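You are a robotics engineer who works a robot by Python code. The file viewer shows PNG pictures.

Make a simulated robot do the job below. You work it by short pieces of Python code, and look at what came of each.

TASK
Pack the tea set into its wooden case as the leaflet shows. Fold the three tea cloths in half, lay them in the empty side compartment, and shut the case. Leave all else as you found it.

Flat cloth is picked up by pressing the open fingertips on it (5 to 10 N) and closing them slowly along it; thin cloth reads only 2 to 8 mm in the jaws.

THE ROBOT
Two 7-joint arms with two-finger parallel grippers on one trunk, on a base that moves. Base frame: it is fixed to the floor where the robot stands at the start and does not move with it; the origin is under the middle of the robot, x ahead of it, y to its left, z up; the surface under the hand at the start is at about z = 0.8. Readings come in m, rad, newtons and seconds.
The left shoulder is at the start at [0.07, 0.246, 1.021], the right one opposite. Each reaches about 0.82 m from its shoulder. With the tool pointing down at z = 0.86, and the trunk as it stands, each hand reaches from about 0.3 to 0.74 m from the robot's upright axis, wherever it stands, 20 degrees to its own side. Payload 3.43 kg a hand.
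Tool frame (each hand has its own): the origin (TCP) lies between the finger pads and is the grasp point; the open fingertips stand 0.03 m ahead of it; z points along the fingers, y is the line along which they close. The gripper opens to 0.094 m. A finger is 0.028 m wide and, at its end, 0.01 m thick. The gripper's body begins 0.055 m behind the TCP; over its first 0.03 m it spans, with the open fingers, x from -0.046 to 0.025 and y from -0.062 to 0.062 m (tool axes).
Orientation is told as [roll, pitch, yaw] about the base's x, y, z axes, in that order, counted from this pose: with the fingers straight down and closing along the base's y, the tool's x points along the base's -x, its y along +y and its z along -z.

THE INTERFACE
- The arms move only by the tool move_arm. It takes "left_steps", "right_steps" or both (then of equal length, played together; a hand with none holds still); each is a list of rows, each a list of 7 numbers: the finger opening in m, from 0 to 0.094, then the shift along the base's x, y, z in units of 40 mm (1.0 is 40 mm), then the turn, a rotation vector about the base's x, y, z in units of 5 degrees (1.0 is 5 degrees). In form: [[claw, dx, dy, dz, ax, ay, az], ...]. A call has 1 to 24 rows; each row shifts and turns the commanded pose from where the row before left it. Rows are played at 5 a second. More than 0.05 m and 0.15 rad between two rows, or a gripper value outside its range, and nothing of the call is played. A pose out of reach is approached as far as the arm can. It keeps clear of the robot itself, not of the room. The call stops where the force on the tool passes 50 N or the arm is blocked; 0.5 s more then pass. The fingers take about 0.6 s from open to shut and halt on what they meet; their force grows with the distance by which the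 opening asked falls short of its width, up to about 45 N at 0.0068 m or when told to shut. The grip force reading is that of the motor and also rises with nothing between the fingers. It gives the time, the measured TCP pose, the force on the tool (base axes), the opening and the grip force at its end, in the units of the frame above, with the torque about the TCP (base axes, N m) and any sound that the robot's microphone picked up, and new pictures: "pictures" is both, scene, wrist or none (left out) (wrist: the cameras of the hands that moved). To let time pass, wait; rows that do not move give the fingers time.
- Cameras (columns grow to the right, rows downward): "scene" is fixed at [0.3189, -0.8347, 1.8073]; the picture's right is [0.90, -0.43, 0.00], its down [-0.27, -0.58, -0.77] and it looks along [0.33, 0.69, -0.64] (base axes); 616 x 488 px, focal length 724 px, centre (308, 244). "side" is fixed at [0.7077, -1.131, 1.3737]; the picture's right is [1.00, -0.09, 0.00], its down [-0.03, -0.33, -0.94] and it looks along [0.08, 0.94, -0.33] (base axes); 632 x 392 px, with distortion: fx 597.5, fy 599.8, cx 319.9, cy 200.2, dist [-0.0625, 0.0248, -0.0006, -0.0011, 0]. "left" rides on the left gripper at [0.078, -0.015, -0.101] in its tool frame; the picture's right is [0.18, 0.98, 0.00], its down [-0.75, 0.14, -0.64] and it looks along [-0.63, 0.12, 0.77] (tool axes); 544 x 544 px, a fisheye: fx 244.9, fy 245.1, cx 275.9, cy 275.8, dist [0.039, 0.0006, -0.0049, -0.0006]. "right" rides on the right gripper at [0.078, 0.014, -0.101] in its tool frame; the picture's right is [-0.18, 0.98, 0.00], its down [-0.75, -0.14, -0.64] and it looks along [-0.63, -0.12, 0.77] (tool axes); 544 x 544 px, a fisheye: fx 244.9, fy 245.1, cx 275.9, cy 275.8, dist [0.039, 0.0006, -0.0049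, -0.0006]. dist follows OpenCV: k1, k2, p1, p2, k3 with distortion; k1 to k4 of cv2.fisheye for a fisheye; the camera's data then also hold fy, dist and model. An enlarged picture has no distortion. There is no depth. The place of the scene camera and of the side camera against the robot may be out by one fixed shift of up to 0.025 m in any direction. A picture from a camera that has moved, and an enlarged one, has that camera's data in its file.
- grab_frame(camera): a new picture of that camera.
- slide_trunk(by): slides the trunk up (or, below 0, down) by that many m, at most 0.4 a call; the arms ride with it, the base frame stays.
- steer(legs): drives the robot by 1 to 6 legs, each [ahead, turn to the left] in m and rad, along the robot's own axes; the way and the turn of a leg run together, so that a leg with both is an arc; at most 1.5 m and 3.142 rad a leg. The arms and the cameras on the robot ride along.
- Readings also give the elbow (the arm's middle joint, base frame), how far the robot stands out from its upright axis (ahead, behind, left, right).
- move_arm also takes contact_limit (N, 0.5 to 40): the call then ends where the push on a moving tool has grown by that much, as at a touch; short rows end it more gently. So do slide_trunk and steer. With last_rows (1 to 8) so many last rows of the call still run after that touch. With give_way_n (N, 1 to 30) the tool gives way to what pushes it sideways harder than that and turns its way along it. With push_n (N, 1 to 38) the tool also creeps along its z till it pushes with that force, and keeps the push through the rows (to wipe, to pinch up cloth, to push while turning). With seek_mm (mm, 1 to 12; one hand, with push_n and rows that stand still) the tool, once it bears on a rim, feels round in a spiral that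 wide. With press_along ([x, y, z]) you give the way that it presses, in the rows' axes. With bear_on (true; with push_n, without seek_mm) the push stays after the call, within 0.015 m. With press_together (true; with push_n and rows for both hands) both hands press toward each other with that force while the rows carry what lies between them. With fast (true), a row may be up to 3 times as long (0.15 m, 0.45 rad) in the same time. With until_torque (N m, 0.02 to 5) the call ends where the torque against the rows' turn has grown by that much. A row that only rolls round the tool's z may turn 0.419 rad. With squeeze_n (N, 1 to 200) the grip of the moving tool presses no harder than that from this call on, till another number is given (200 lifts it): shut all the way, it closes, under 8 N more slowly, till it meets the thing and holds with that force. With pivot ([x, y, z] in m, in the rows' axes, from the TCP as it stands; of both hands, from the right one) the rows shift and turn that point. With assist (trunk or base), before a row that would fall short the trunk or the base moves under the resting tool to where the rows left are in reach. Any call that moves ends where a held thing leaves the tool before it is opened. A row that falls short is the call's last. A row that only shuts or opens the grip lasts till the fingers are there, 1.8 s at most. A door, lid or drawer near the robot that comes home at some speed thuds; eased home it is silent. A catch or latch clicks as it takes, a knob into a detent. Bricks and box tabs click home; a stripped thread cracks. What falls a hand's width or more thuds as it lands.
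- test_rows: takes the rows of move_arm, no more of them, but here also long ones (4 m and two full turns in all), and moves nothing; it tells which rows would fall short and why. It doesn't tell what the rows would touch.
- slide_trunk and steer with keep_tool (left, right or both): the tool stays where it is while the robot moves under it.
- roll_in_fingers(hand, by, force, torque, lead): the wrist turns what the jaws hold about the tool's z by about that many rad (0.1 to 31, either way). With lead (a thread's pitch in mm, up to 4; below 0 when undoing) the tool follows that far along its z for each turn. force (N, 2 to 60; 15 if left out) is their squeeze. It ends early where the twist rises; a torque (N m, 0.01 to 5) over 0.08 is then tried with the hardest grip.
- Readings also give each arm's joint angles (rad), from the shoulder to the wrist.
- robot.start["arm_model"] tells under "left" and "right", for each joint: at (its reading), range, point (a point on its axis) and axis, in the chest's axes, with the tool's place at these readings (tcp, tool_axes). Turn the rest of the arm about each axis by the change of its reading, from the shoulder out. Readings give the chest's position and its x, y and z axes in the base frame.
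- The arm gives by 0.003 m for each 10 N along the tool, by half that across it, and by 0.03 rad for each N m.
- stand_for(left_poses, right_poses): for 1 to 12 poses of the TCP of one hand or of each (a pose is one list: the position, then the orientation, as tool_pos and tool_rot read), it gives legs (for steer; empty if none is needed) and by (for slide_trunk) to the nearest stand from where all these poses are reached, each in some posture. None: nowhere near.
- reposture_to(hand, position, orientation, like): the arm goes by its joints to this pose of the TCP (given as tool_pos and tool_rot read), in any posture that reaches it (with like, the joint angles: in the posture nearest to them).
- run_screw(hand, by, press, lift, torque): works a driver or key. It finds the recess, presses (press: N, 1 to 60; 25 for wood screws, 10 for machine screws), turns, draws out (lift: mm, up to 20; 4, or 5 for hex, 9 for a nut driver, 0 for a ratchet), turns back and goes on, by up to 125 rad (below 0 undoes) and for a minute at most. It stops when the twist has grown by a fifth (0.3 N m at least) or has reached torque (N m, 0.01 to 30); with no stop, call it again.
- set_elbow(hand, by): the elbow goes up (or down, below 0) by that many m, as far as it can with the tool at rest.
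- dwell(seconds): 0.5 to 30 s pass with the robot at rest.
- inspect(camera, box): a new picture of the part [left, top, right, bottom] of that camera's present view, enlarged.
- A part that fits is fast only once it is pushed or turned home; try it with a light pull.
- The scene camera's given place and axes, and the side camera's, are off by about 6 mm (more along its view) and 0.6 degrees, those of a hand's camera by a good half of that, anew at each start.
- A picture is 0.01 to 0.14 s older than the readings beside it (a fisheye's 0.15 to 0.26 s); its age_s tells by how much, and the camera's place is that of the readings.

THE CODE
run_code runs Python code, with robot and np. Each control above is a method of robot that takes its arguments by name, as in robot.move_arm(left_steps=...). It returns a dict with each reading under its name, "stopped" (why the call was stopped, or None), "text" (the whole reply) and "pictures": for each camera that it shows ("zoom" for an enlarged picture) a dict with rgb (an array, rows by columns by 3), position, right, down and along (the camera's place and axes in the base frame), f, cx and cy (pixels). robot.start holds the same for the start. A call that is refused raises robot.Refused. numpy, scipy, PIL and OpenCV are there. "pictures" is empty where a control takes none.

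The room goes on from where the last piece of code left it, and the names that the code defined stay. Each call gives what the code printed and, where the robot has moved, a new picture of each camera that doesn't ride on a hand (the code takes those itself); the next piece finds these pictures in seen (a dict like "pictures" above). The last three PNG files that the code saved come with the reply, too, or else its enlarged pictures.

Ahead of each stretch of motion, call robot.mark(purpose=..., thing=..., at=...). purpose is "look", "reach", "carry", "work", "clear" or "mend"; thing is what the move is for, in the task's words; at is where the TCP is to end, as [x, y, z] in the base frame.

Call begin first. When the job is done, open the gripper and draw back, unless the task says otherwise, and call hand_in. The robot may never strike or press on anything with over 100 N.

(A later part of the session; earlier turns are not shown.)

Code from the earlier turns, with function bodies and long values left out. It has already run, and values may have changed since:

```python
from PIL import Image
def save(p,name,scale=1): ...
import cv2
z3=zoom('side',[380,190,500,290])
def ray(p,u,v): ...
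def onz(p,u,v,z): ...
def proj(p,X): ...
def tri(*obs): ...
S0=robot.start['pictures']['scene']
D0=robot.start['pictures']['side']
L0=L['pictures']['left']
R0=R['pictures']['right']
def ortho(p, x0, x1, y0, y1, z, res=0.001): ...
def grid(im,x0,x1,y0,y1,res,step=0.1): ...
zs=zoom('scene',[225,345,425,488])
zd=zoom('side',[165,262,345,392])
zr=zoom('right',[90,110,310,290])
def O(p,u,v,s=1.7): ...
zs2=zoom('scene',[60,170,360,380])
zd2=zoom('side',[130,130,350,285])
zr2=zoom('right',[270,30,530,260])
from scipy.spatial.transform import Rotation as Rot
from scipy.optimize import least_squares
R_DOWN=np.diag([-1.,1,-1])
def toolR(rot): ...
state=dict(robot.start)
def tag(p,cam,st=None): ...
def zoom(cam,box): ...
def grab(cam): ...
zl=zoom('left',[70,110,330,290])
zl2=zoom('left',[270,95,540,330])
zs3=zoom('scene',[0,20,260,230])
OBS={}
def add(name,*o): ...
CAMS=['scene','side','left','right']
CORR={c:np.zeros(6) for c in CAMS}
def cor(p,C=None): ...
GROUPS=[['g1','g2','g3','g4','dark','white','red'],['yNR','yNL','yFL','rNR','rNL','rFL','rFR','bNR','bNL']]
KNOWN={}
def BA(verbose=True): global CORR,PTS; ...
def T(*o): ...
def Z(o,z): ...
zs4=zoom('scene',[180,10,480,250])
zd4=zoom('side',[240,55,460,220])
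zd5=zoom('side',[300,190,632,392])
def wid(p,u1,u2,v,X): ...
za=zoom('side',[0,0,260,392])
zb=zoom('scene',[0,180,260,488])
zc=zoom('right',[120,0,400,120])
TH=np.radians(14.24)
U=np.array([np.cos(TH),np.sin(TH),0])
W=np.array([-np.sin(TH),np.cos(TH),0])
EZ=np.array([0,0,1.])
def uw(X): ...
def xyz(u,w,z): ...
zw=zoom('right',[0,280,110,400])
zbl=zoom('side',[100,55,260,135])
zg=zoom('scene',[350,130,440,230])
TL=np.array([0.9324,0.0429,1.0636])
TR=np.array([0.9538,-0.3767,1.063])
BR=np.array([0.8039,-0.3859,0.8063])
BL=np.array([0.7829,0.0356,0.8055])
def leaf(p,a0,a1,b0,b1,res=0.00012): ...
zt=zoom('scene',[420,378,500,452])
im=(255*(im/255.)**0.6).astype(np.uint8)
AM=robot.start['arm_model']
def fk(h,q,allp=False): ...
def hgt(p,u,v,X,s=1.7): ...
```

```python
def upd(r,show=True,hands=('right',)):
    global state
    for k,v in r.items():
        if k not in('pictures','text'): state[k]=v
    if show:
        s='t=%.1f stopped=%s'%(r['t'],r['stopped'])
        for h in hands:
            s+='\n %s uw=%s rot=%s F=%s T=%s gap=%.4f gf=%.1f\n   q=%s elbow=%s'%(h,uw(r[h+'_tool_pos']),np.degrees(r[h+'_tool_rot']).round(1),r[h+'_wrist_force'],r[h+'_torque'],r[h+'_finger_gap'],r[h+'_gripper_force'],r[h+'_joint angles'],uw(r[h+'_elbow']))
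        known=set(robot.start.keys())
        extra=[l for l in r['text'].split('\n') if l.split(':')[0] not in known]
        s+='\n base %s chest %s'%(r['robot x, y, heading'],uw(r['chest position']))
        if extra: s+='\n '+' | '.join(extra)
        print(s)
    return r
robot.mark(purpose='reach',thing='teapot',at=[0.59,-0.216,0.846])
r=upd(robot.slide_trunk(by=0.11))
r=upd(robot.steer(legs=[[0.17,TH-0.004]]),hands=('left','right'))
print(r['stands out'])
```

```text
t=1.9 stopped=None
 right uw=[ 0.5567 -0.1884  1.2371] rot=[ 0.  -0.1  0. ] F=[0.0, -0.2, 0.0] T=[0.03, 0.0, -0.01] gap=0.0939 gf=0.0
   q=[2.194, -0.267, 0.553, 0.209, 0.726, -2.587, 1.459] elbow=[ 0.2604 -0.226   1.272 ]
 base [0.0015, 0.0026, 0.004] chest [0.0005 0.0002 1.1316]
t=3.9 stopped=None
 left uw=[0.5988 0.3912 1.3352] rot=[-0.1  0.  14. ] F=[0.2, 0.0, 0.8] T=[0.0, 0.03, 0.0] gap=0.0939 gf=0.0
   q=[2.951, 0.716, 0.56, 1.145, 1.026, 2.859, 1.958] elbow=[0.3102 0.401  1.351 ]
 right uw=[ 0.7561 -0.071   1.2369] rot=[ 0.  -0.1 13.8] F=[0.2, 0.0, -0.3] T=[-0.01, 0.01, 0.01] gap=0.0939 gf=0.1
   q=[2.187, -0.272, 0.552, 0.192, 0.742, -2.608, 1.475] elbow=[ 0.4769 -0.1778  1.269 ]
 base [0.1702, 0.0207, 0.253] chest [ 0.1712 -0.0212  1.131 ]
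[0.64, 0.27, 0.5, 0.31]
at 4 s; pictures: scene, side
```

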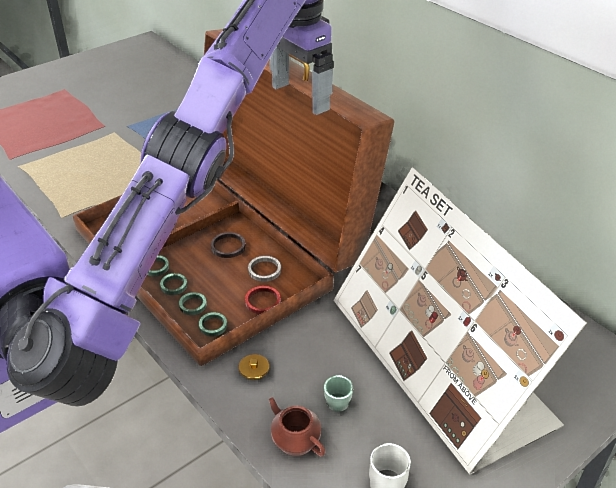

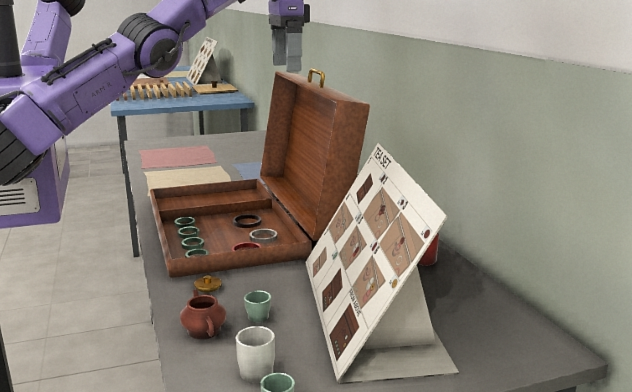

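```python
R1=grab('right'); L1=grab('left'); save(R1,'a.png',1.7); save(L1,'b.png',1.7)
zcol=zoom('side',[0,0,120,392]); save(zcol,'c.png',1.7)
D1=tag(seen['side'],'side')
def onw(p,u,v,w):
    o,d=ray(cor(p),u,v); t=(w-o@W)/(d@W); return uw(o+t*d)
for w in(-0.02,-0.08,-0.15): print(w,'col',onw(D1,10,385,w),onw(D1,2,330,w),'chest',onw(D1,60,222,w),onw(D1,68,180,w))
```

```text
-0.02 col [ 0.126  -0.02    0.5388] [ 0.1328 -0.02    0.6771] chest [ 0.2799 -0.02    0.9053] [ 0.3066 -0.02    0.9931]
-0.08 col [ 0.1396 -0.08    0.578 ] [ 0.146  -0.08    0.7096] chest [ 0.2861 -0.08    0.9268] [ 0.3115 -0.08    1.0104]
-0.15 col [ 0.1554 -0.15    0.6237] [ 0.1614 -0.15    0.7475] chest [ 0.2933 -0.15    0.952 ] [ 0.3171 -0.15    1.0307]
at 4 s; pictures: a.png, b.png, c.png
```

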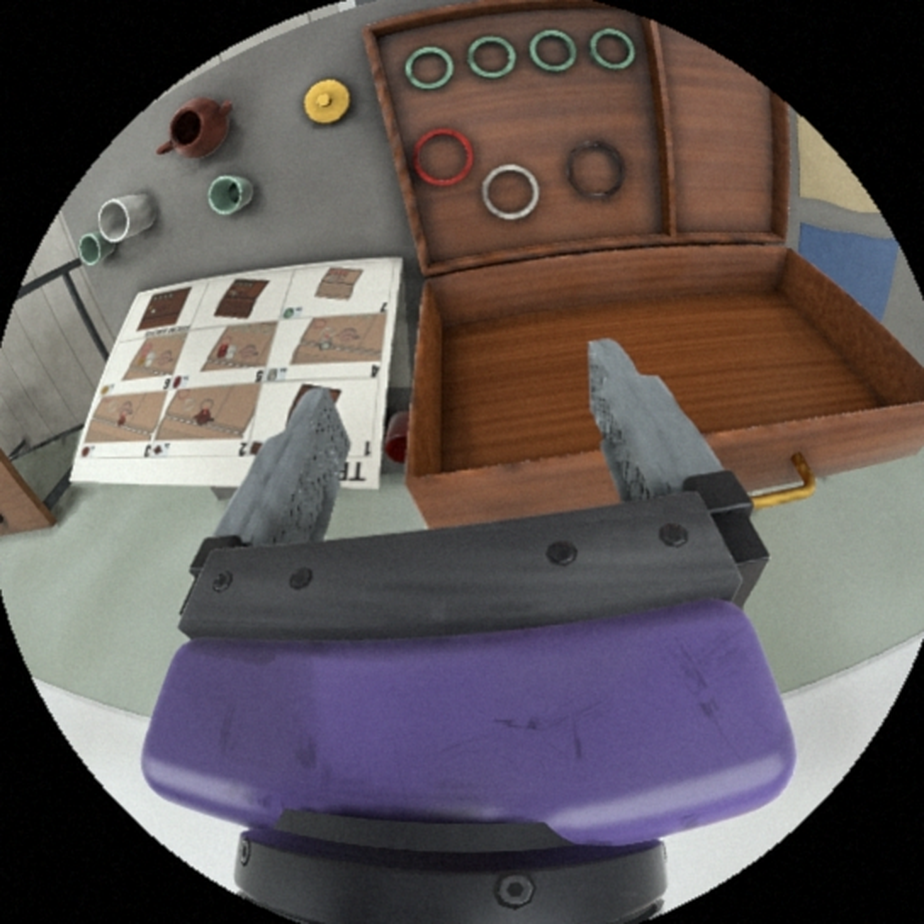

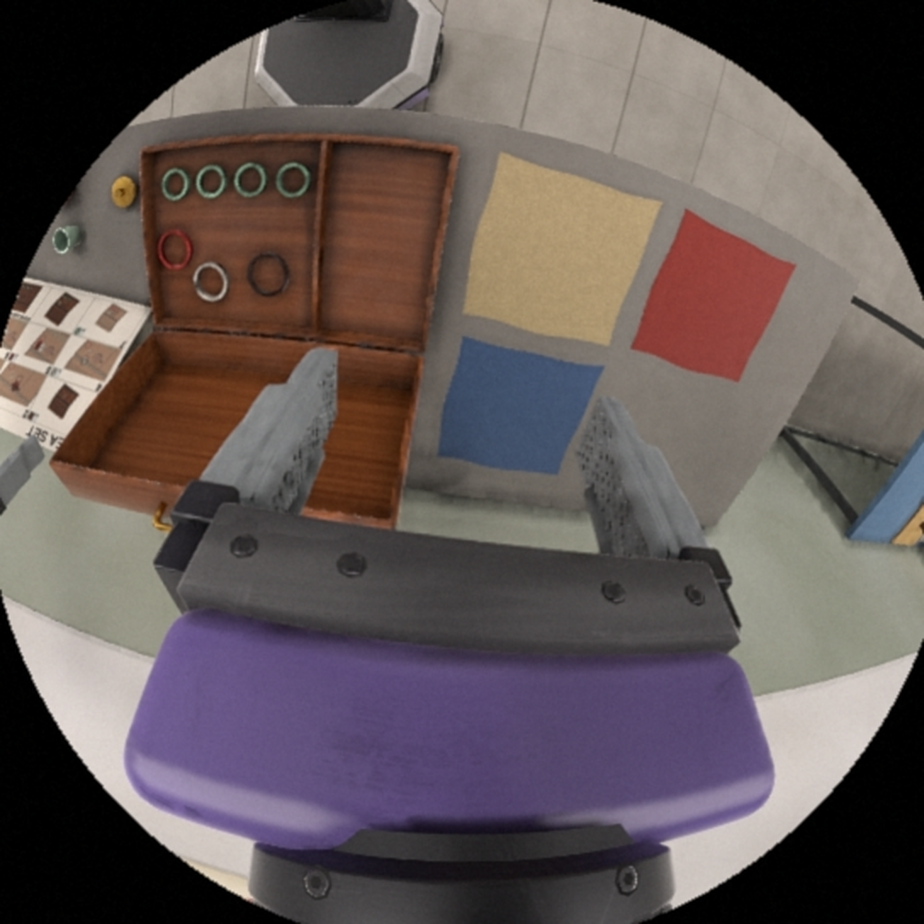

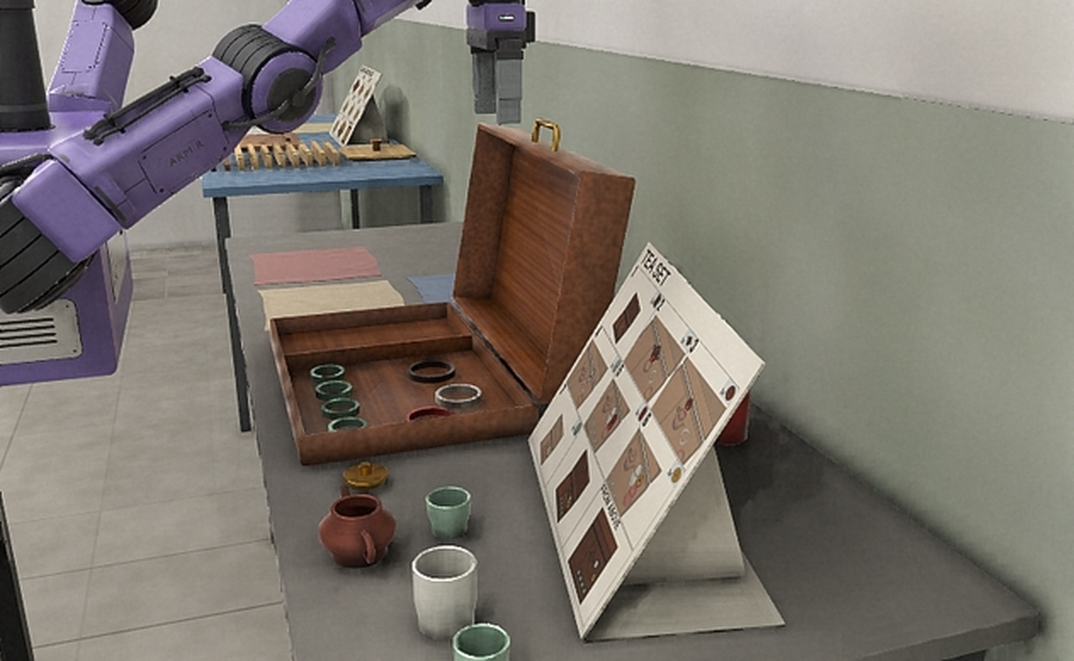

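```python
zg1=zoom('right',[205,215,270,285]); im=(255*(zg1['rgb']/255.)**0.7).astype(np.uint8); Image.fromarray(im).resize((925,925),Image.LANCZOS).save('a.png')
zq1=zoom('right',[225,10,385,140]); save(zq1,'b.png',1.7)
zq2=zoom('right',[40,40,215,165]); save(zq2,'c.png',1.7)
print(zg1['f'],zq1['f'],zq2['f'])
```

```text
1827.5 219.0 290.2
at 4 s; pictures: a.png, b.png, c.png
```

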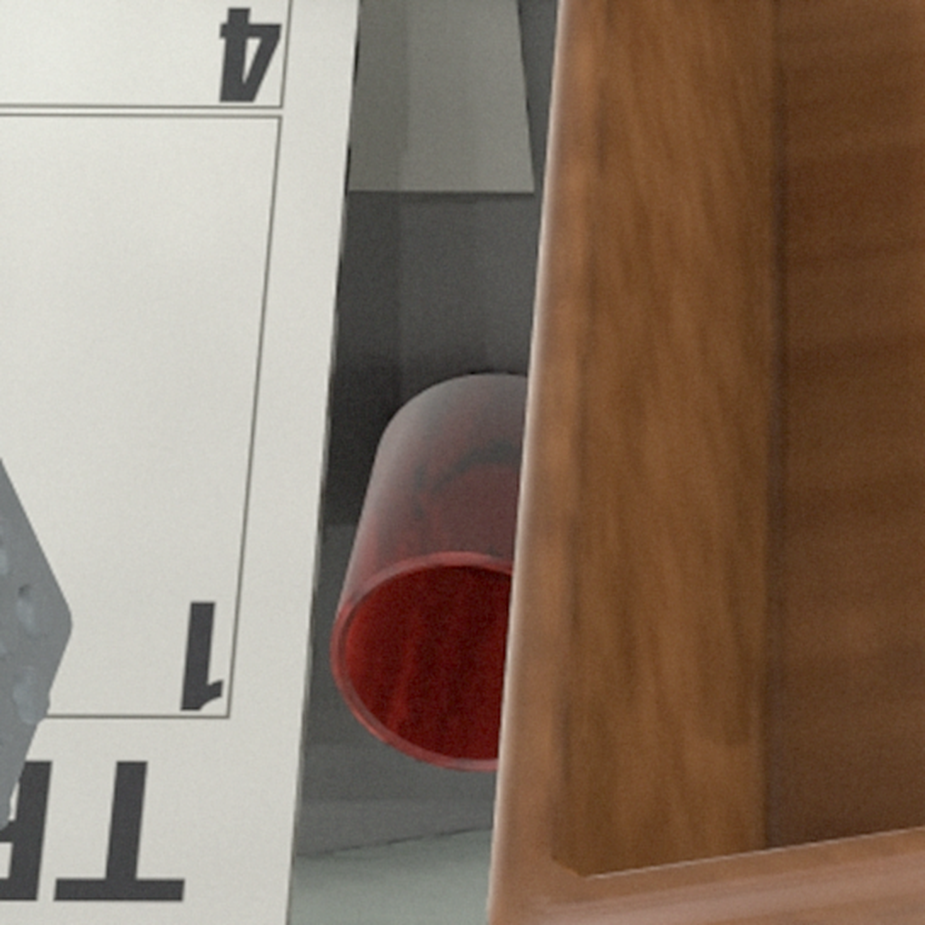

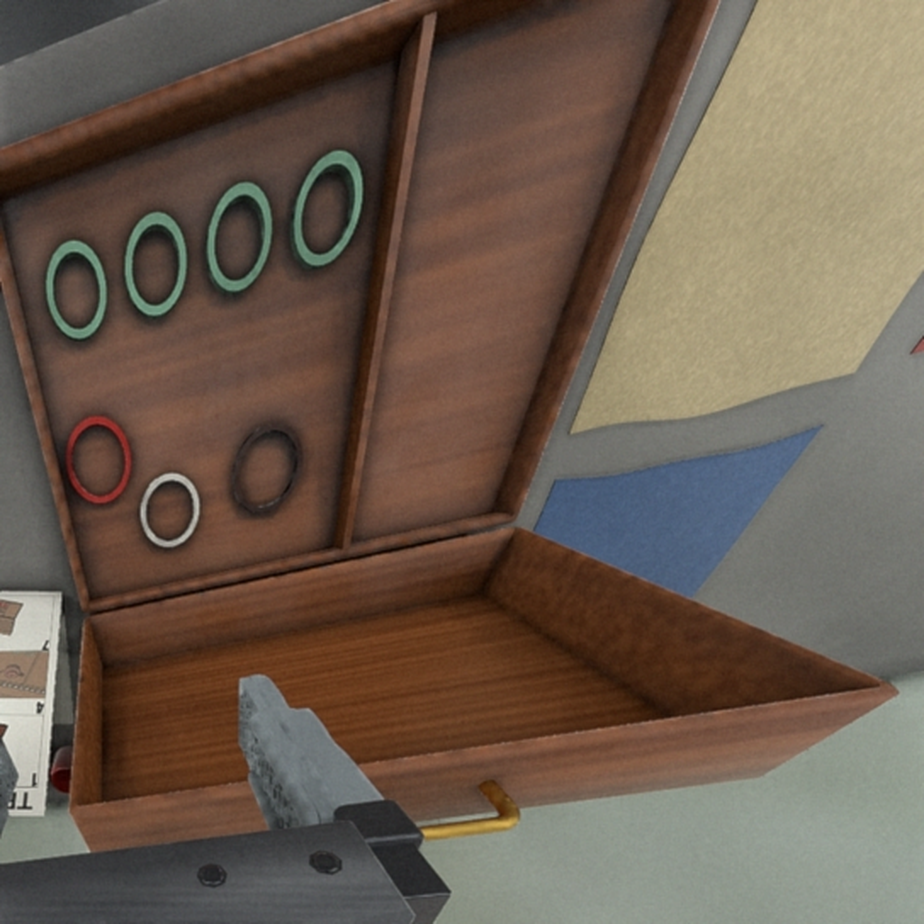

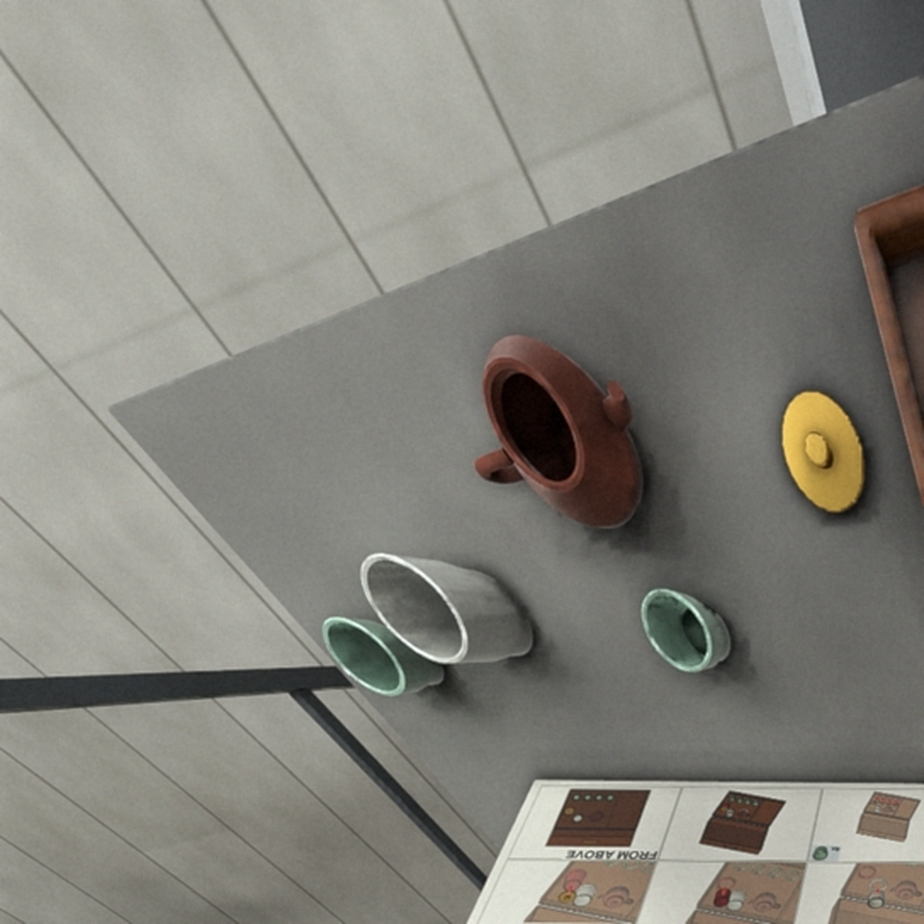

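```python
from scipy.ndimage import map_coordinates, gaussian_filter
from scipy.optimize import minimize
def zoom_at(cam,X,rad,base=None):
    base=base or grab(cam); q=cor(base)
    a=np.linspace(0,2*np.pi,16); P=np.array(X)+rad*np.stack([np.cos(a),np.sin(a),0*a],1)
    uv=proj(q,np.vstack([P,P-[0,0,rad*0.5]])); H,Wd=base['rgb'].shape[:2]
    b=[max(0,uv[:,0].min()),max(0,uv[:,1].min()),min(Wd,uv[:,0].max()+1),min(H,uv[:,1].max()+1)]
    return zoom(cam,b)
def prep(p,sig=1.0):
    if '_g' not in p: p['_g']=np.stack([gaussian_filter(np.sqrt(p['rgb'][...,i]/255.),sig) for i in range(3)],0)
    return p['_g']
def samp(p,q,P):
    uv=proj(q,P); g=prep(p)
    return np.stack([map_coordinates(g[i],[uv[:,1],uv[:,0]],order=1,mode='nearest') for i in range(3)],1)
def fitc(p,C,radii,search=0.003,free=True,arc=None,dl=None,ax=None):
    q=cor(p); C=np.array(C,float); a=np.linspace(0,2*np.pi,120,endpoint=False) if arc is None else np.radians(np.concatenate([np.arange(a0,a1,3.) for a0,a1 in arc]))
    e1,e2=(np.array([1.,0,0]),np.array([0,1.,0])) if ax is None else ax
    E=np.cos(a)[:,None]*e1+np.sin(a)[:,None]*e2
    dl=dl or max(0.0003,1.2*np.linalg.norm(C-q['position'])/p['f'])
    def sc(x):
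        c=C+x[0]*e1+x[1]*e2; s=0
        for i,r in enumerate(radii):
            r=r+(x[2+i] if len(x)>2 else 0)
            d=samp(p,q,np.vstack([c+(r+dl)*E,c+(r-dl)*E])); n=len(E)
            s+=np.mean(np.linalg.norm(d[:n]-d[n:],axis=1)**0.7)
        return -s
    g=np.arange(-search,search+1e-9,0.0005)
    best=min(((sc([x,y]),x,y) for x in g for y in g))
    x0=np.array(list(best[1:])+([0]*len(radii) if free else []))
    s=minimize(sc,x0,method='Nelder-Mead',options=dict(initial_simplex=np.vstack([x0,x0+0.0003*np.eye(len(x0))]),xatol=1e-5,fatol=1e-5))
    c=C+s.x[0]*e1+s.x[1]*e2; rr=np.array(radii)+(s.x[2:] if free else 0)
    return c,rr,-s.fun
def tile(p,c,rr,size=300,ax=None):
    q=cor(p); a=np.linspace(0,2*np.pi,48,endpoint=False)
    e1,e2=(np.array([1.,0,0]),np.array([0,1.,0])) if ax is None else ax
    E=np.cos(a)[:,None]*e1+np.sin(a)[:,None]*e2
    uv=proj(q,c+1.35*max(rr)*E); lo=uv.min(0);hi=uv.max(0); m=(lo+hi)/2; s=size/(hi-lo).max()
    M=np.array([[s,0,size/2-s*m[0]],[0,s,size/2-s*m[1]]]); im=cv2.warpAffine(p['rgb'],M,(size,size),flags=cv2.INTER_CUBIC)
    im=(255*(im/255.)**0.75).astype(np.uint8)
    for r in rr:
        for u,v in proj(q,c+r*E):
            x,y=M@[u,v,1]; cv2.circle(im,(int(x*16),int(y*16)),10,(0,0,255),-1,cv2.LINE_AA,4)
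    return im
def sheet(tiles,name,n=4):
    while len(tiles)%n: tiles=tiles+[np.zeros_like(tiles[0])]
    Image.fromarray(np.vstack([np.hstack(tiles[i:i+n]) for i in range(0,len(tiles),n)])).save(name)
RAD={'g1':[.0200,.0260],'g2':[.0200,.0260],'g3':[.0200,.0260],'g4':[.0200,.0260],'dark':[.0290,.0350],'white':[.0262,.0322],'red':[.0275,.0335],'pot':[.0218,.0258],'cup1':[.0212,.0238],'cup2':[.0212,.0238],'jug':[.0262,.0290]}
CI={}
def observe(cam,names,base=None,keep=True,search=0.003):
    base=base or grab(cam); tl=[]
    for n in names:
        z=zoom_at(cam,PTS[n],RAD[n][-1]*1.5,base); c,rr,s=fitc(z,PTS[n],RAD[n],search)
        print(cam,n,((c-PTS[n])[:2]*1000).round(1),(rr*1000).round(1),round(s,2)); tl.append(tile(z,c,rr))
        if keep: CI.setdefault(n,[]).append((z,*proj(cor(z),c)[0]))
    return tl
t1=observe('right',['g1','g2','g3','g4','dark','white','red','pot','cup1','jug'],R1)
t2=observe('scene',['g2','g3','g4','dark','white','red','pot','cup1'])
t3=observe('side',['g1','g2','g3','dark','white','pot','cup1','jug'])
t4=observe('left',['g1','g4','dark','white','red'],L1)
sheet(t1,'a.png');sheet(t2+t4[:4],'b.png');sheet(t3,'c.png')
```

```text
right g1 [4.4 2.4] [19.8 25.2] 1.19
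right g2 [3.8 3.2] [20.  25.2] 1.14
right g3 [3.5 3.2] [20.  25.1] 1.14
right g4 [3.4 3.2] [20.  25.1] 1.13
right dark [3.7 4. ] [30.1 35. ] 0.52
right white [3.4 4. ] [26.9 32.1] 1.05
right red [3.  2.7] [27.9 33. ] 0.71
right pot [2.  3.6] [21.3 25.4] 0.91
right cup1 [2.3 3.2] [20.8 23.9] 0.89
right jug [1.9 3.5] [25.9 29.1] 1.09
scene g2 [-0. -1.] [20.1 25.2] 0.94
scene g3 [ 0.  -1.2] [20.1 25.2] 0.98
scene g4 [ 0.1 -1.4] [20.1 25.2] 1.01
scene dark [0.2 0.3] [30.1 35.2] 0.49
scene white [ 0.2 -0.1] [27.  32.2] 0.94
scene red [-0.2 -1.7] [28.1 33.2] 0.53
scene pot [-0.  -0.1] [22. 26.] 0.71
scene cup1 [ 0.2 -0.4] [20.9 24. ] 0.72
side g1 [ 0.9 -4.2] [20.  25.1] 0.93
side g2 [ 0.8 -3.9] [20.  25.1] 0.83
side g3 [ 0.8 -4. ] [20.  25.1] 0.86
side dark [ 0.3 -2.7] [29.9 35.1] 0.66
side white [ 0.1 -2.8] [26.9 32. ] 0.77
side pot [ 0.2 -0.6] [21.8 25.9] 0.62
side cup1 [-0.2 -0.7] [20.8 23.9] 0.69
side jug [-0.2  0.3] [25.8 28.9] 0.71
left g1 [3.  4.2] [20.  25.1] 1.06
left g4 [3.1 4.7] [20.  25.1] 1.16
left dark [-2.7  4. ] [29.3 34. ] 0.17
left white [3.7 3. ] [29.5 29.5] 0.63
left red [2.7 4.6] [28.  33.1] 0.76
at 4 s; pictures: a.png, b.png, c.png
```

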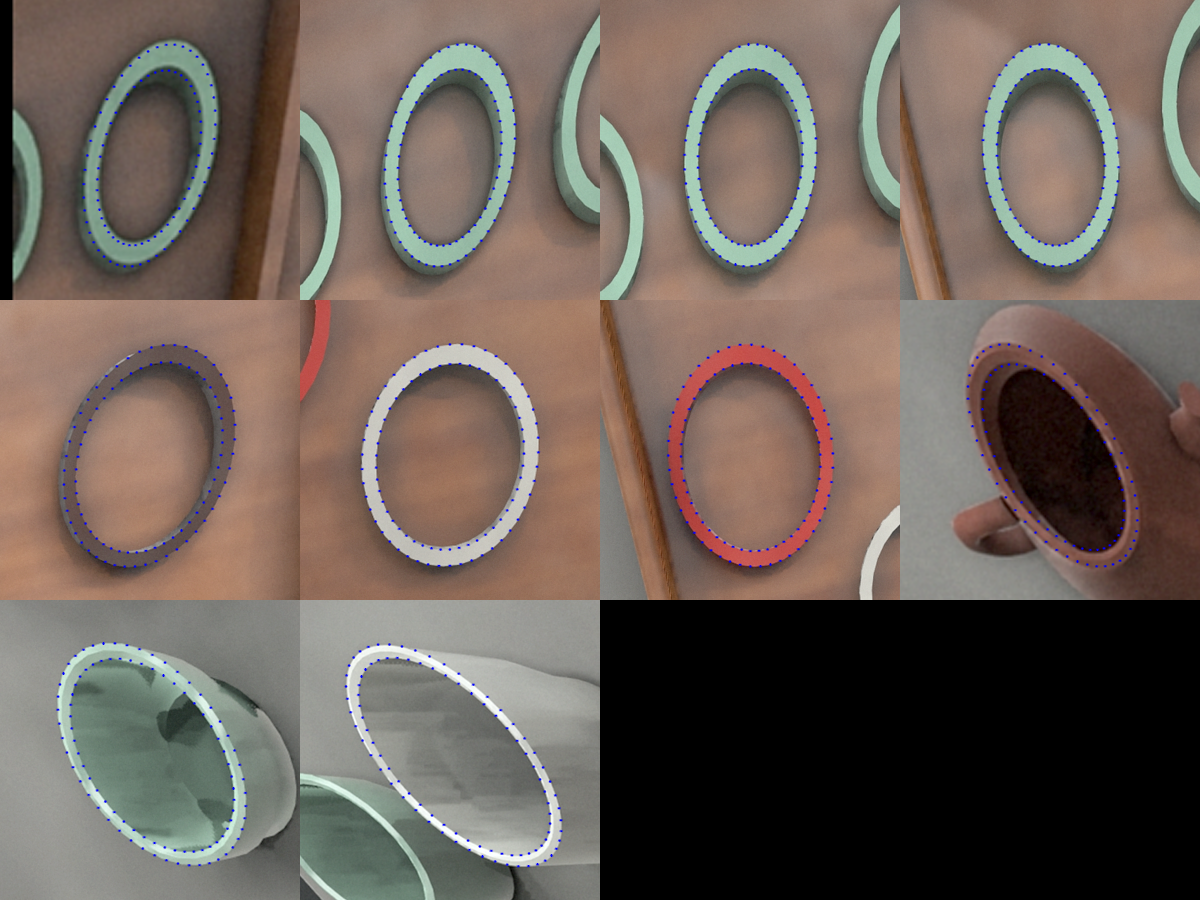

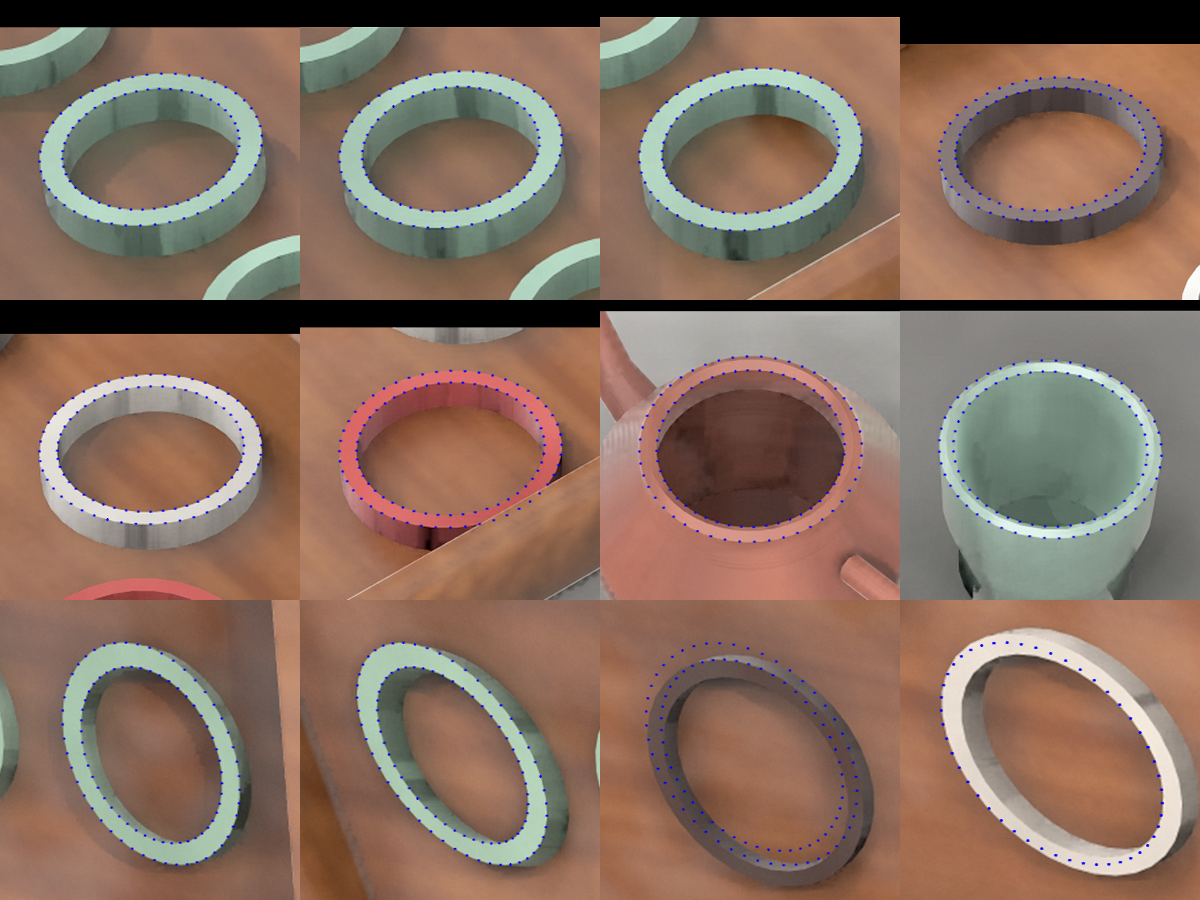

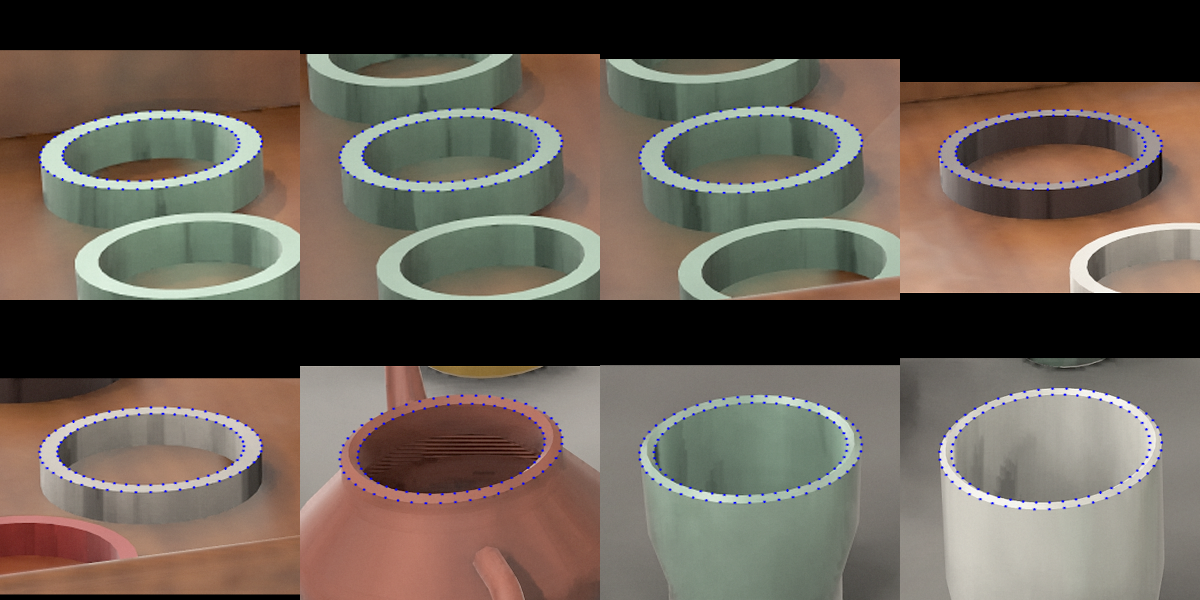

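```python
CI['dark']=CI['dark'][:-1]; CI['white']=CI['white'][:-1]
RAD.update({'g1':[.020,.0251],'g2':[.020,.0251],'g3':[.020,.0251],'g4':[.020,.0251],'dark':[.030,.0351],'white':[.027,.0321],'red':[.028,.0331],'pot':[.0219,.0259],'cup1':[.0208,.0239],'cup2':[.0208,.0239],'jug':[.0258,.029]})
STAND=1; STP={0:np.zeros(2),1:np.array(state['robot x, y, heading'][:2])}; STC={0:np.zeros(3),1:np.zeros(3)}; VC={}
def viewkey(p): return (p['cam'],)+tuple(np.round(p['position'],4))
for n in OBS:
    for p,u,v in OBS[n]: p['stand']=0
for p in (S0,D0,L0,R0,zs,zd,zr,zs2,zd2,zr2,zl,zl2,zs3,zs4,zd4,zd5,z3): p['stand']=0
for n in CI:
    for p,u,v in CI[n]: p['stand']=1 if p['cam'] in('left','right') else 0
for p in (R1,L1,zg1,zq1,zq2): p['stand']=1
def tag(p,cam,st=None):
    st=st or state; p['cam']=cam; p['stand']=0
    if cam in('left','right'):
        p['tp']=np.array(st[cam+'_tool_pos'],float); p['tR']=toolR(st[cam+'_tool_rot']); p['stand']=STAND
    return p
def Rz(a): return np.array([[np.cos(a),-np.sin(a),0],[np.sin(a),np.cos(a),0],[0,0,1.]])
def r2w(X,s=None,SC=None):
    s=STAND if s is None else s; c=(SC or STC)[s]; o=np.r_[STP[s],0]; return Rz(c[2])@(np.array(X)-o)+o+np.r_[c[:2],0]
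def w2r(X,s=None):
    s=STAND if s is None else s; c=STC[s]; o=np.r_[STP[s],0]; return Rz(-c[2])@(np.array(X)-o-np.r_[c[:2],0])+o
def camT(p,C,SC,V):
    c=C[p['cam']]; pos=np.array(p['position'],float)
    if p['cam'] in('left','right'):
        dR=Rot.from_rotvec(p['tR']@c[3:]).as_matrix(); pos=pos+p['tR']@c[:3]
        v=V.get(viewkey(p))
        if v is not None:
            dv=Rot.from_rotvec(v[3:]).as_matrix(); pos=p['tp']+dv@(pos-p['tp'])+v[:3]; dR=dv@dR
        s=p['stand']; pos=r2w(pos,s,SC); dR=Rz(SC[s][2])@dR
    else:
        dR=Rot.from_rotvec(c[3:]).as_matrix(); pos=pos+c[:3]
    return pos,dR
def cor(p,useV=True):
    q={k:v for k,v in p.items() if k!='_g'}; q['position'],dR=camT(p,CORR,STC,VC if useV else {})
    for k in('right','down','along'): q[k]=dR@np.array(p[k])
    return q
ZK={}
def BA(verbose=None):
    global CORR,STC,VC
    ob=[]
    for src,sg in((OBS,1),(CI,0)):
        for n in src:
            for p,u,v in src[n]: ob.append((n,p,ray(p,u,v)[1],sg))
    cnt={}
    for o in ob: cnt[o[0]]=cnt.get(o[0],0)+1
    names=[n for n in cnt if cnt[n]>=2 or n in KNOWN or n in ZK]; ob=[o for o in ob if o[0] in names]
    for n in names:
        if n not in PTS: PTS[n]=T(*(OBS.get(n,[])+CI.get(n,[])))[0]
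    views={}
    for o in ob: views.setdefault(viewkey(o[1]),o[1])
    vk=list(views); hv=[k for k in vk if k[0] in('left','right')]; st=sorted(s for s in STC if s>0)
    vi=np.array([vk.index(viewkey(o[1])) for o in ob]); pi=np.array([names.index(o[0]) for o in ob]); D=np.array([o[2] for o in ob])
    dist=np.array([np.linalg.norm(PTS[o[0]]-o[1]['position']) for o in ob]); ff=np.array([o[1]['f'] for o in ob]); man=np.array([o[3] for o in ob])
    sig=np.where(man==1,np.hypot(0.0008,1.0*dist/ff),np.hypot(0.00015,0.4*dist/ff))
    x0=np.concatenate([CORR[c] for c in CAMS]+[np.zeros(3)]+[STC[s] for s in st]+[VC.get(k,np.zeros(6)) for k in hv]+[PTS[n] for n in names])
    i1=27+3*len(st); i2=i1+6*len(hv)
    def res(x,det=False):
        C={c:x[6*i:6*i+6] for i,c in enumerate(CAMS)}; sh=x[24:27]; SC={0:np.zeros(3)}; SC.update({s:x[27+3*i:30+3*i] for i,s in enumerate(st)})
        V={k:x[i1+6*i:i1+6*i+6] for i,k in enumerate(hv)}; P=x[i2:].reshape(-1,3)
        TT=[camT(views[k],C,SC,V) for k in vk]; pos=np.array([t[0] for t in TT])[vi]; Rm=np.array([t[1] for t in TT])[vi]
        d=np.einsum('nij,nj->ni',Rm,D); e=np.cross(d,P[pi]-pos)
        if det: return C,SC,V,P,np.linalg.norm(e,axis=1)
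        r=[(e/sig[:,None]).ravel(),sh/0.012]
        for c in CAMS:
            r+=[(C[c][:3]-sh)/0.005,C[c][3:]/0.007] if c in('scene','side') else [C[c][:3]/0.0025,C[c][3:]/0.004]
        for s in st: r.append((SC[s]-SC[s-1])/[0.005,0.005,0.006])
        for k in hv: r.append(V[k]/[.0004,.0004,.0004,.0012,.0012,.0012])
        for g in GROUPS:
            zz=np.array([P[names.index(n)][2] for n in g if n in names]); r.append((zz-zz.mean())/0.0002)
        for n in KNOWN:
            if n in names: r.append((P[names.index(n)]-KNOWN[n][0])/KNOWN[n][1])
        for n in ZK:
            if n in names: r.append([(P[names.index(n)][2]-ZK[n][0])/ZK[n][1]])
        return np.concatenate(r)
    s=least_squares(res,x0,loss='soft_l1',f_scale=2.5,x_scale=0.01,max_nfev=25)
    CORR,STC,VC,P,e=res(s.x,True)
    for n,X in zip(names,P): PTS[n]=X
    if verbose is not None:
        for c in CAMS: print(c,(CORR[c][:3]*1000).round(1),np.degrees(CORR[c][3:]).round(2))
        print('stands',{s:(STC[s]*1000).round(1) for s in st})
        for k in hv[-4:]: print(k[0],(VC[k]*1000).round(1))
        for n in verbose: print(n,uw(PTS[n]),[(o[1]['cam'][:2],round(float(x)*1000,1)) for o,x in zip(ob,e) if o[0]==n and o[3]==0])
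import time; t0=time.time()
BA(['g1','g2','g3','g4','dark','white','red','pot','cup1','jug','cup2','gold','yNR']); print(time.time()-t0)
```

```text
scene [ -0.8   5.1 -20.4] [-0.84  0.14  0.21]
side [  0.8  -0.2 -16. ] [-0.21 -0.27  0.03]
left [-0.1  0.7 -0.4] [-0.07  0.14 -0.05]
right [-4.3  0.4 -2.6] [-0.13 -0.19 -0.04]
stands {1: array([-2.7, -3.7,  1.1])}
right [ 0.1 -0.  -0.  -0.1 -0.2 -0.1]
left [ 0.   0.1 -0.   0.5 -0.   0.4]
right [0.  0.  0.1 0.3 0.1 0.2]
left [-0.  -0.1  0.  -0.4  0.2 -0.3]
g1 [0.5485 0.1299 0.8213] [('ri', 0.6), ('si', 0.0), ('le', 0.0)]
g2 [0.5485 0.0621 0.8212] [('ri', 0.1), ('sc', 0.0), ('si', 0.0)]
g3 [ 0.5486 -0.006   0.8212] [('ri', 0.0), ('sc', 0.0), ('si', 0.1)]
g4 [ 0.5486 -0.0739  0.8212] [('ri', 0.0), ('sc', 0.0), ('le', 0.1)]
dark [0.6964 0.092  0.8212] [('ri', 0.0), ('sc', 0.0), ('si', 0.0)]
white [ 0.7114 -0.0129  0.8212] [('ri', 0.0), ('sc', 0.0), ('si', 0.0)]
red [ 0.6565 -0.0809  0.8212] [('ri', 0.0), ('sc', 0.0), ('le', 0.0)]
pot [ 0.5186 -0.354   0.8548] [('ri', 0.2), ('sc', 0.0), ('si', 0.0)]
cup1 [ 0.6185 -0.3403  0.8408] [('ri', 0.0), ('sc', 0.1), ('si', 0.0)]
jug [ 0.5761 -0.5018  0.8647] [('ri', 0.0), ('si', 0.0)]
cup2 [ 0.5859 -0.5904  0.8408] []
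gold [ 0.5517 -0.1954  0.8223] []
yNR [0.4768 0.4122 0.8009] []
0.4538078308105469
at 4 s; pictures: none, as the robot has not moved
```

```python
from scipy.spatial.transform import Slerp
def Rt(psi,pitch=0,roll=0):
    # table-frame yaw psi (deg); then tilt about table axes: pitch>0 points the fingers ahead (+u), roll>0 points them left (+w)
    return Rz(TH)@Rot.from_euler('y',-pitch,degrees=True).as_matrix()@Rot.from_euler('x',roll,degrees=True).as_matrix()@Rz(np.radians(psi))@R_DOWN
def now(h):
    return r2w(state[h+'_tool_pos']),Rz(STC[STAND][2])@toolR(state[h+'_tool_rot'])
def psi_of(Rm):
    x=-(Rz(-TH)@Rm)[:,0]; return np.degrees(np.arctan2(x[1],x[0]))
GRIP={'left':0.094,'right':0.094}
def dense(h,wps,start=None,blend=0.03):
    p0,R0_=start or now(h); P=[p0];Rs=[R0_];G=[GRIP[h]]
    for w in wps:
        P.append(xyz(*w[0]) if w[0] is not None else P[-1]); Rs.append(Rs[-1] if len(w)<2 or w[1] is None else (Rt(w[1]) if np.isscalar(w[1]) else w[1])); G.append(G[-1] if len(w)<3 or w[2] is None else w[2])
    n=60; pp=[P[0]];qq=[Rot.from_matrix(Rs[0]).as_quat()];gg=[G[0]]
    for i in range(len(P)-1):
        t=np.linspace(0,1,n+1)[1:]; pp+=list(P[i]+t[:,None]*(P[i+1]-P[i])); gg+=list(G[i]+t*(G[i+1]-G[i]))
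        for q in Slerp([0,1],Rot.from_matrix([Rs[i],Rs[i+1]]))(t).as_quat(): qq.append(q if q@qq[-1]>=0 else -q)
    return np.array(pp),np.array(qq),np.array(gg)
def plan(spec,v=0.04,om=0.14,smooth=0.6,ease=True,starts=None):
    # spec {hand:[(uwz,psi or R,grip),...]}; all hands need the same number of waypoints
    Dn={h:dense(h,w,(starts or {}).get(h)) for h,w in spec.items()}
    ds=np.max([np.maximum(np.linalg.norm(np.diff(p,axis=0),axis=1)/v,np.maximum((Rot.from_quat(q[1:])*Rot.from_quat(q[:-1]).inv()).magnitude()/om,np.abs(np.diff(g))/0.04)) for p,q,g in Dn.values()],0)+1e-6
    s=np.r_[0,np.cumsum(ds)]; Ltot=s[-1]; ss=np.linspace(0,Ltot,400); out={}
    N=max(1,int(np.ceil(Ltot+(1.2 if ease and Ltot>1 else 0))))
    wv=np.ones(N)
    if ease and N>=3: wv[0]=0.5; wv[-1]=0.35
    tt=np.r_[0,np.cumsum(wv)]/wv.sum()*Ltot
    for h,(p,q,g) in Dn.items():
        A=np.c_[p,q]; B=np.stack([np.interp(ss,s,A[:,k]) for k in range(7)],1)
        k=min(390,int(smooth/Ltot*400*3)); 
        if k>1 and len(spec[h])>1:
            Bp=np.vstack([2*B[0]-B[k:0:-1],B,2*B[-1]-B[-2:-k-2:-1]]); B=gaussian_filter(Bp,(k/3,0))[k:-k]
        Bt=np.stack([np.interp(tt,ss,B[:,j]) for j in range(7)],1); Bt[0]=A[0];Bt[-1]=A[-1]
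        gt=np.interp(tt,s,g); RR=Rot.from_quat(Bt[:,3:]); Rc=Rz(-STC[STAND][2])
        dp=np.diff(Bt[:,:3],axis=0)@Rc.T; dr=(RR[1:]*RR[:-1].inv()).as_rotvec()@Rc.T
        out[h]=np.c_[np.clip(gt[1:],0,0.094),dp/0.04,np.degrees(dr)/5]
    return out
def play(rows,show=True,**kw):
    N=len(next(iter(rows.values()))); nch=int(np.ceil(N/24)); cut=np.linspace(0,N,nch+1).round().astype(int)
    for a,b in zip(cut[:-1],cut[1:]):
        r=robot.move_arm(**{h+'_steps':np.array(x)[a:b].tolist() for h,x in rows.items()},**kw)
        for h,x in rows.items(): GRIP[h]=float(np.array(x)[b-1][0])
        upd(r,show and (b==N or r['stopped'] is not None),hands=tuple(rows))
        if r['stopped']: break
    return r
def go(h,wps,v=0.04,om=0.14,smooth=0.6,ease=True,show=True,**kw): return play(plan({h:wps},v,om,smooth,ease),show,**kw)
def test(spec,**k):
    rows=plan(spec,**k); N=len(next(iter(rows.values()))); m=int(np.ceil(N/24)); o={}
    for h,x in rows.items():
        y=[]
        for i in range(0,N,m):
            c=x[i:i+m]; Rm=Rot.identity()
            for rr in c: Rm=Rot.from_rotvec(np.radians(rr[4:]*5))*Rm
            y.append([c[-1,0],*c[:,1:4].sum(0),*(np.degrees(Rm.as_rotvec())/5)])
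        o[h+'_steps']=np.array(y).tolist()
    print(N,'rows:',robot.test_rows(**o)['text'])
def mark(purpose,thing,at): robot.mark(purpose=purpose,thing=thing,at=[round(float(a),4) for a in w2r(xyz(*at))])
pu,pw,_=uw(PTS['pot']); du,dw,_=uw(PTS['dark'])
test({'right':[((pu,pw,0.93),-86.1),((pu,pw,0.846),)]})
test({'right':[((pu,pw,0.93),-86.1),((pu,pw,0.846),),((pu,pw,0.93),),((0.58,-0.13,0.95),0),((du,dw,0.93),90),((du,dw,0.858),)]})
```

```text
16 rows: every row is in reach
42 rows: every row is in reach
at 4 s; pictures: scene, side
```

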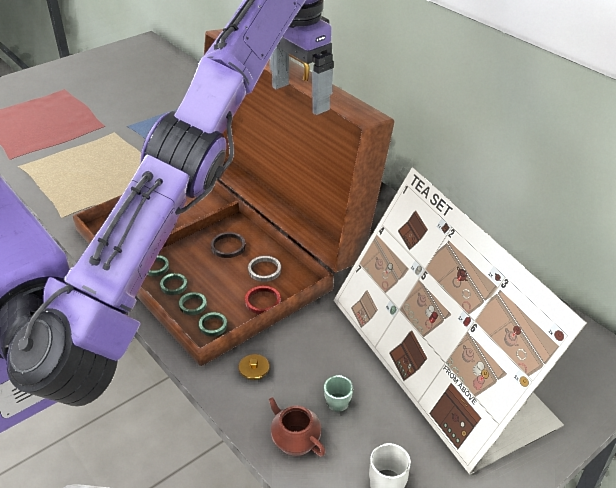

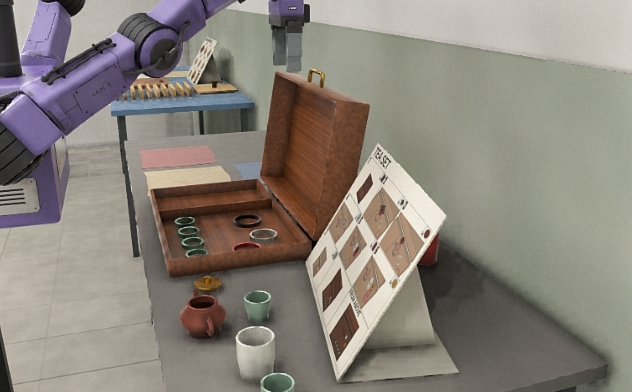

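```python
mark('reach','teapot',(pu,pw,0.846))
r=go('right',[((pu+0.02,pw+0.02,0.98),-78),((pu,pw,0.905),-86.1)])
R2=grab('right'); save(R2,'a.png',1.7)
t=observe('right',['pot','cup1'],R2); sheet(t,'b.png',2)
```

```text
t=7.3 stopped=None
 right uw=[ 0.5203 -0.3513  0.9059] rot=[  0.2  -0.1 -71.9] F=[-0.2, 0.3, -0.8] T=[-0.05, -0.02, 0.01] gap=0.0939 gf=0.0
   q=[2.829, 1.696, 0.22, 2.36, -1.098, -1.936, 2.878] elbow=[ 0.2539 -0.5566  1.094 ]
 base [0.1702, 0.0206, 0.253] chest [ 0.1696 -0.0218  1.1315]
 right joints allow a turn about the tool's z of: [0.175, -5.934]
right pot [-3.5 -4.2] [22. 26.] 0.74
right cup1 [-2.1 -4.3] [22.1 23. ] 0.46
at 7 s; pictures: scene, side, a.png, b.png
```

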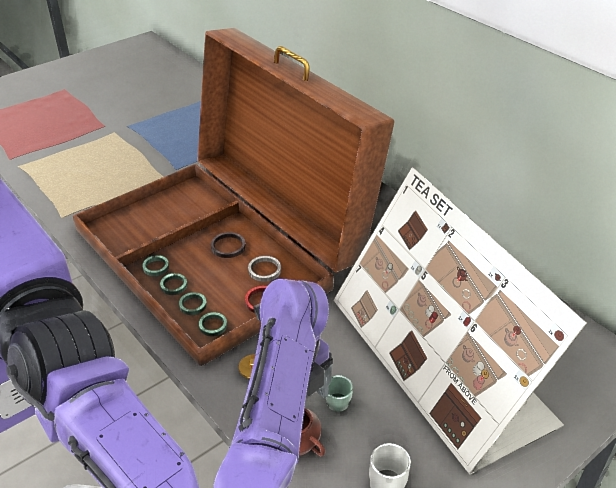

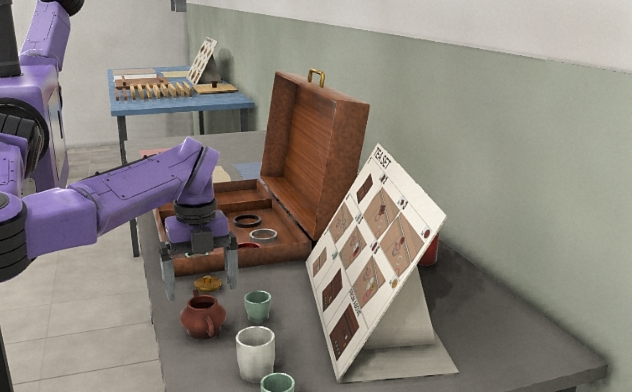

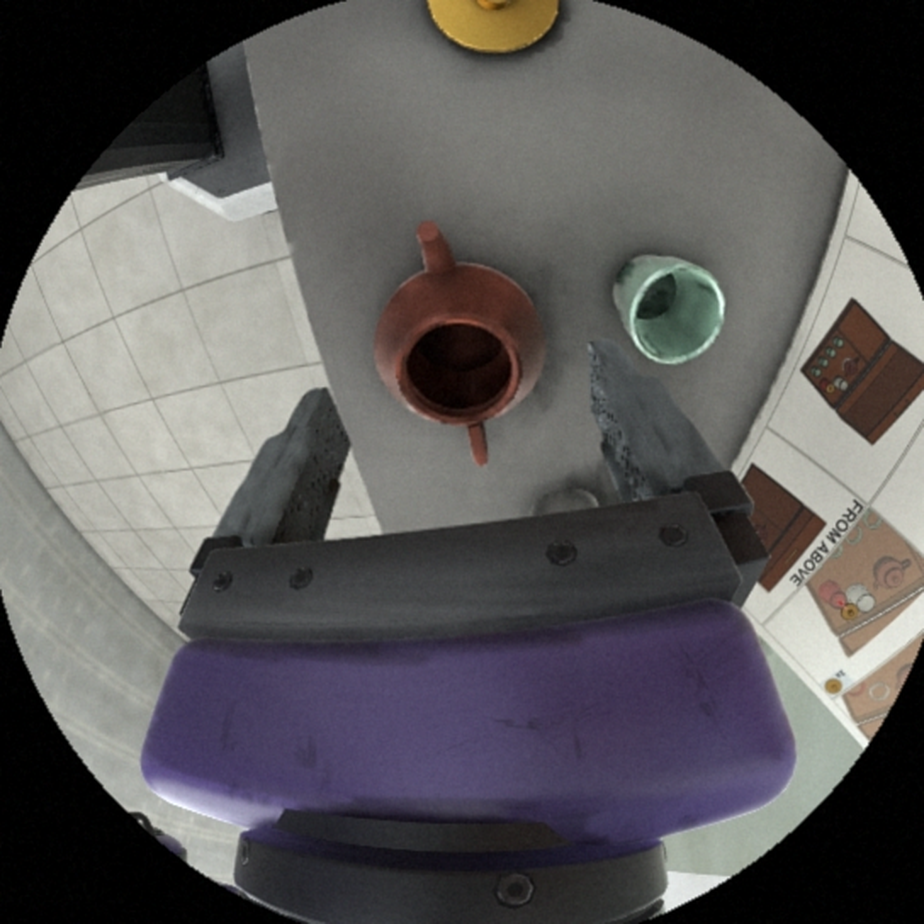

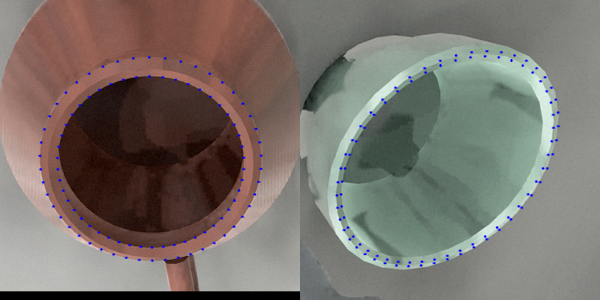

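```python
CI['pot']=CI['pot'][:-1]; CI['cup1']=CI['cup1'][:-1]
t=observe('right',['pot','cup1'],R2,search=0.007); 
t+=observe('scene',['g1'])
sheet(t,'b.png',3)
BA(['g1','g4','dark','white','red','pot','cup1','jug','cup2','gold','yNR'])
# finger tips in the hand camera
zf=zoom('right',[160,180,400,320]); save(zf,'a.png',2)
```

```text
right pot [-3.5 -4.2] [22. 26.] 0.75
right cup1 [-3.3 -4.3] [20.9 24. ] 0.63
scene g1 [0.1 0.1] [20.  25.2] 1.07
scene [ -3.2   4.1 -18.7] [-0.87  0.19  0.14]
side [ -2.   -2.3 -15. ] [-0.26 -0.24 -0.06]
left [ 0.9  1.8 -0.7] [-0.06  0.23  0.05]
right [-2.1  1.7 -2.5] [ 0.04 -0.17  0.06]
stands {1: array([-1.5, -3. ,  1.7])}
left [ 0.1  0.1 -0.   0.5 -0.2  0.5]
right [-0.1 -0.1  0.1 -0.1  0.4 -0. ]
left [-0.1 -0.1  0.  -0.6  0.4 -0.7]
right [ 0.1  0.2 -0.1  0.1  0.   0.1]
g1 [0.5473 0.1309 0.8202] [('ri', 0.8), ('si', 0.0), ('le', 0.0), ('sc', 0.0)]
g4 [ 0.5471 -0.0734  0.8202] [('ri', 0.1), ('sc', 0.0), ('le', 0.0)]
dark [0.6954 0.0925 0.8201] [('ri', 0.0), ('sc', 0.0), ('si', 0.1)]
white [ 0.7103 -0.0125  0.8201] [('ri', 0.1), ('sc', 0.1), ('si', 0.0)]
red [ 0.6552 -0.0805  0.8201] [('ri', 0.0), ('sc', 0.1), ('le', 0.0)]
pot [ 0.5166 -0.3543  0.8543] [('ri', 0.3), ('sc', 0.0), ('si', 0.1), ('ri', 0.0)]
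cup1 [ 0.6166 -0.3407  0.8401] [('ri', 0.1), ('sc', 0.0), ('si', 0.0), ('ri', 0.0)]
jug [ 0.5739 -0.5028  0.8644] [('ri', 0.0), ('si', 0.0)]
cup2 [ 0.5835 -0.5916  0.8406] []
gold [ 0.55   -0.1951  0.8214] []
yNR [0.4759 0.4143 0.7991] []
at 7 s; pictures: b.png, a.png
```

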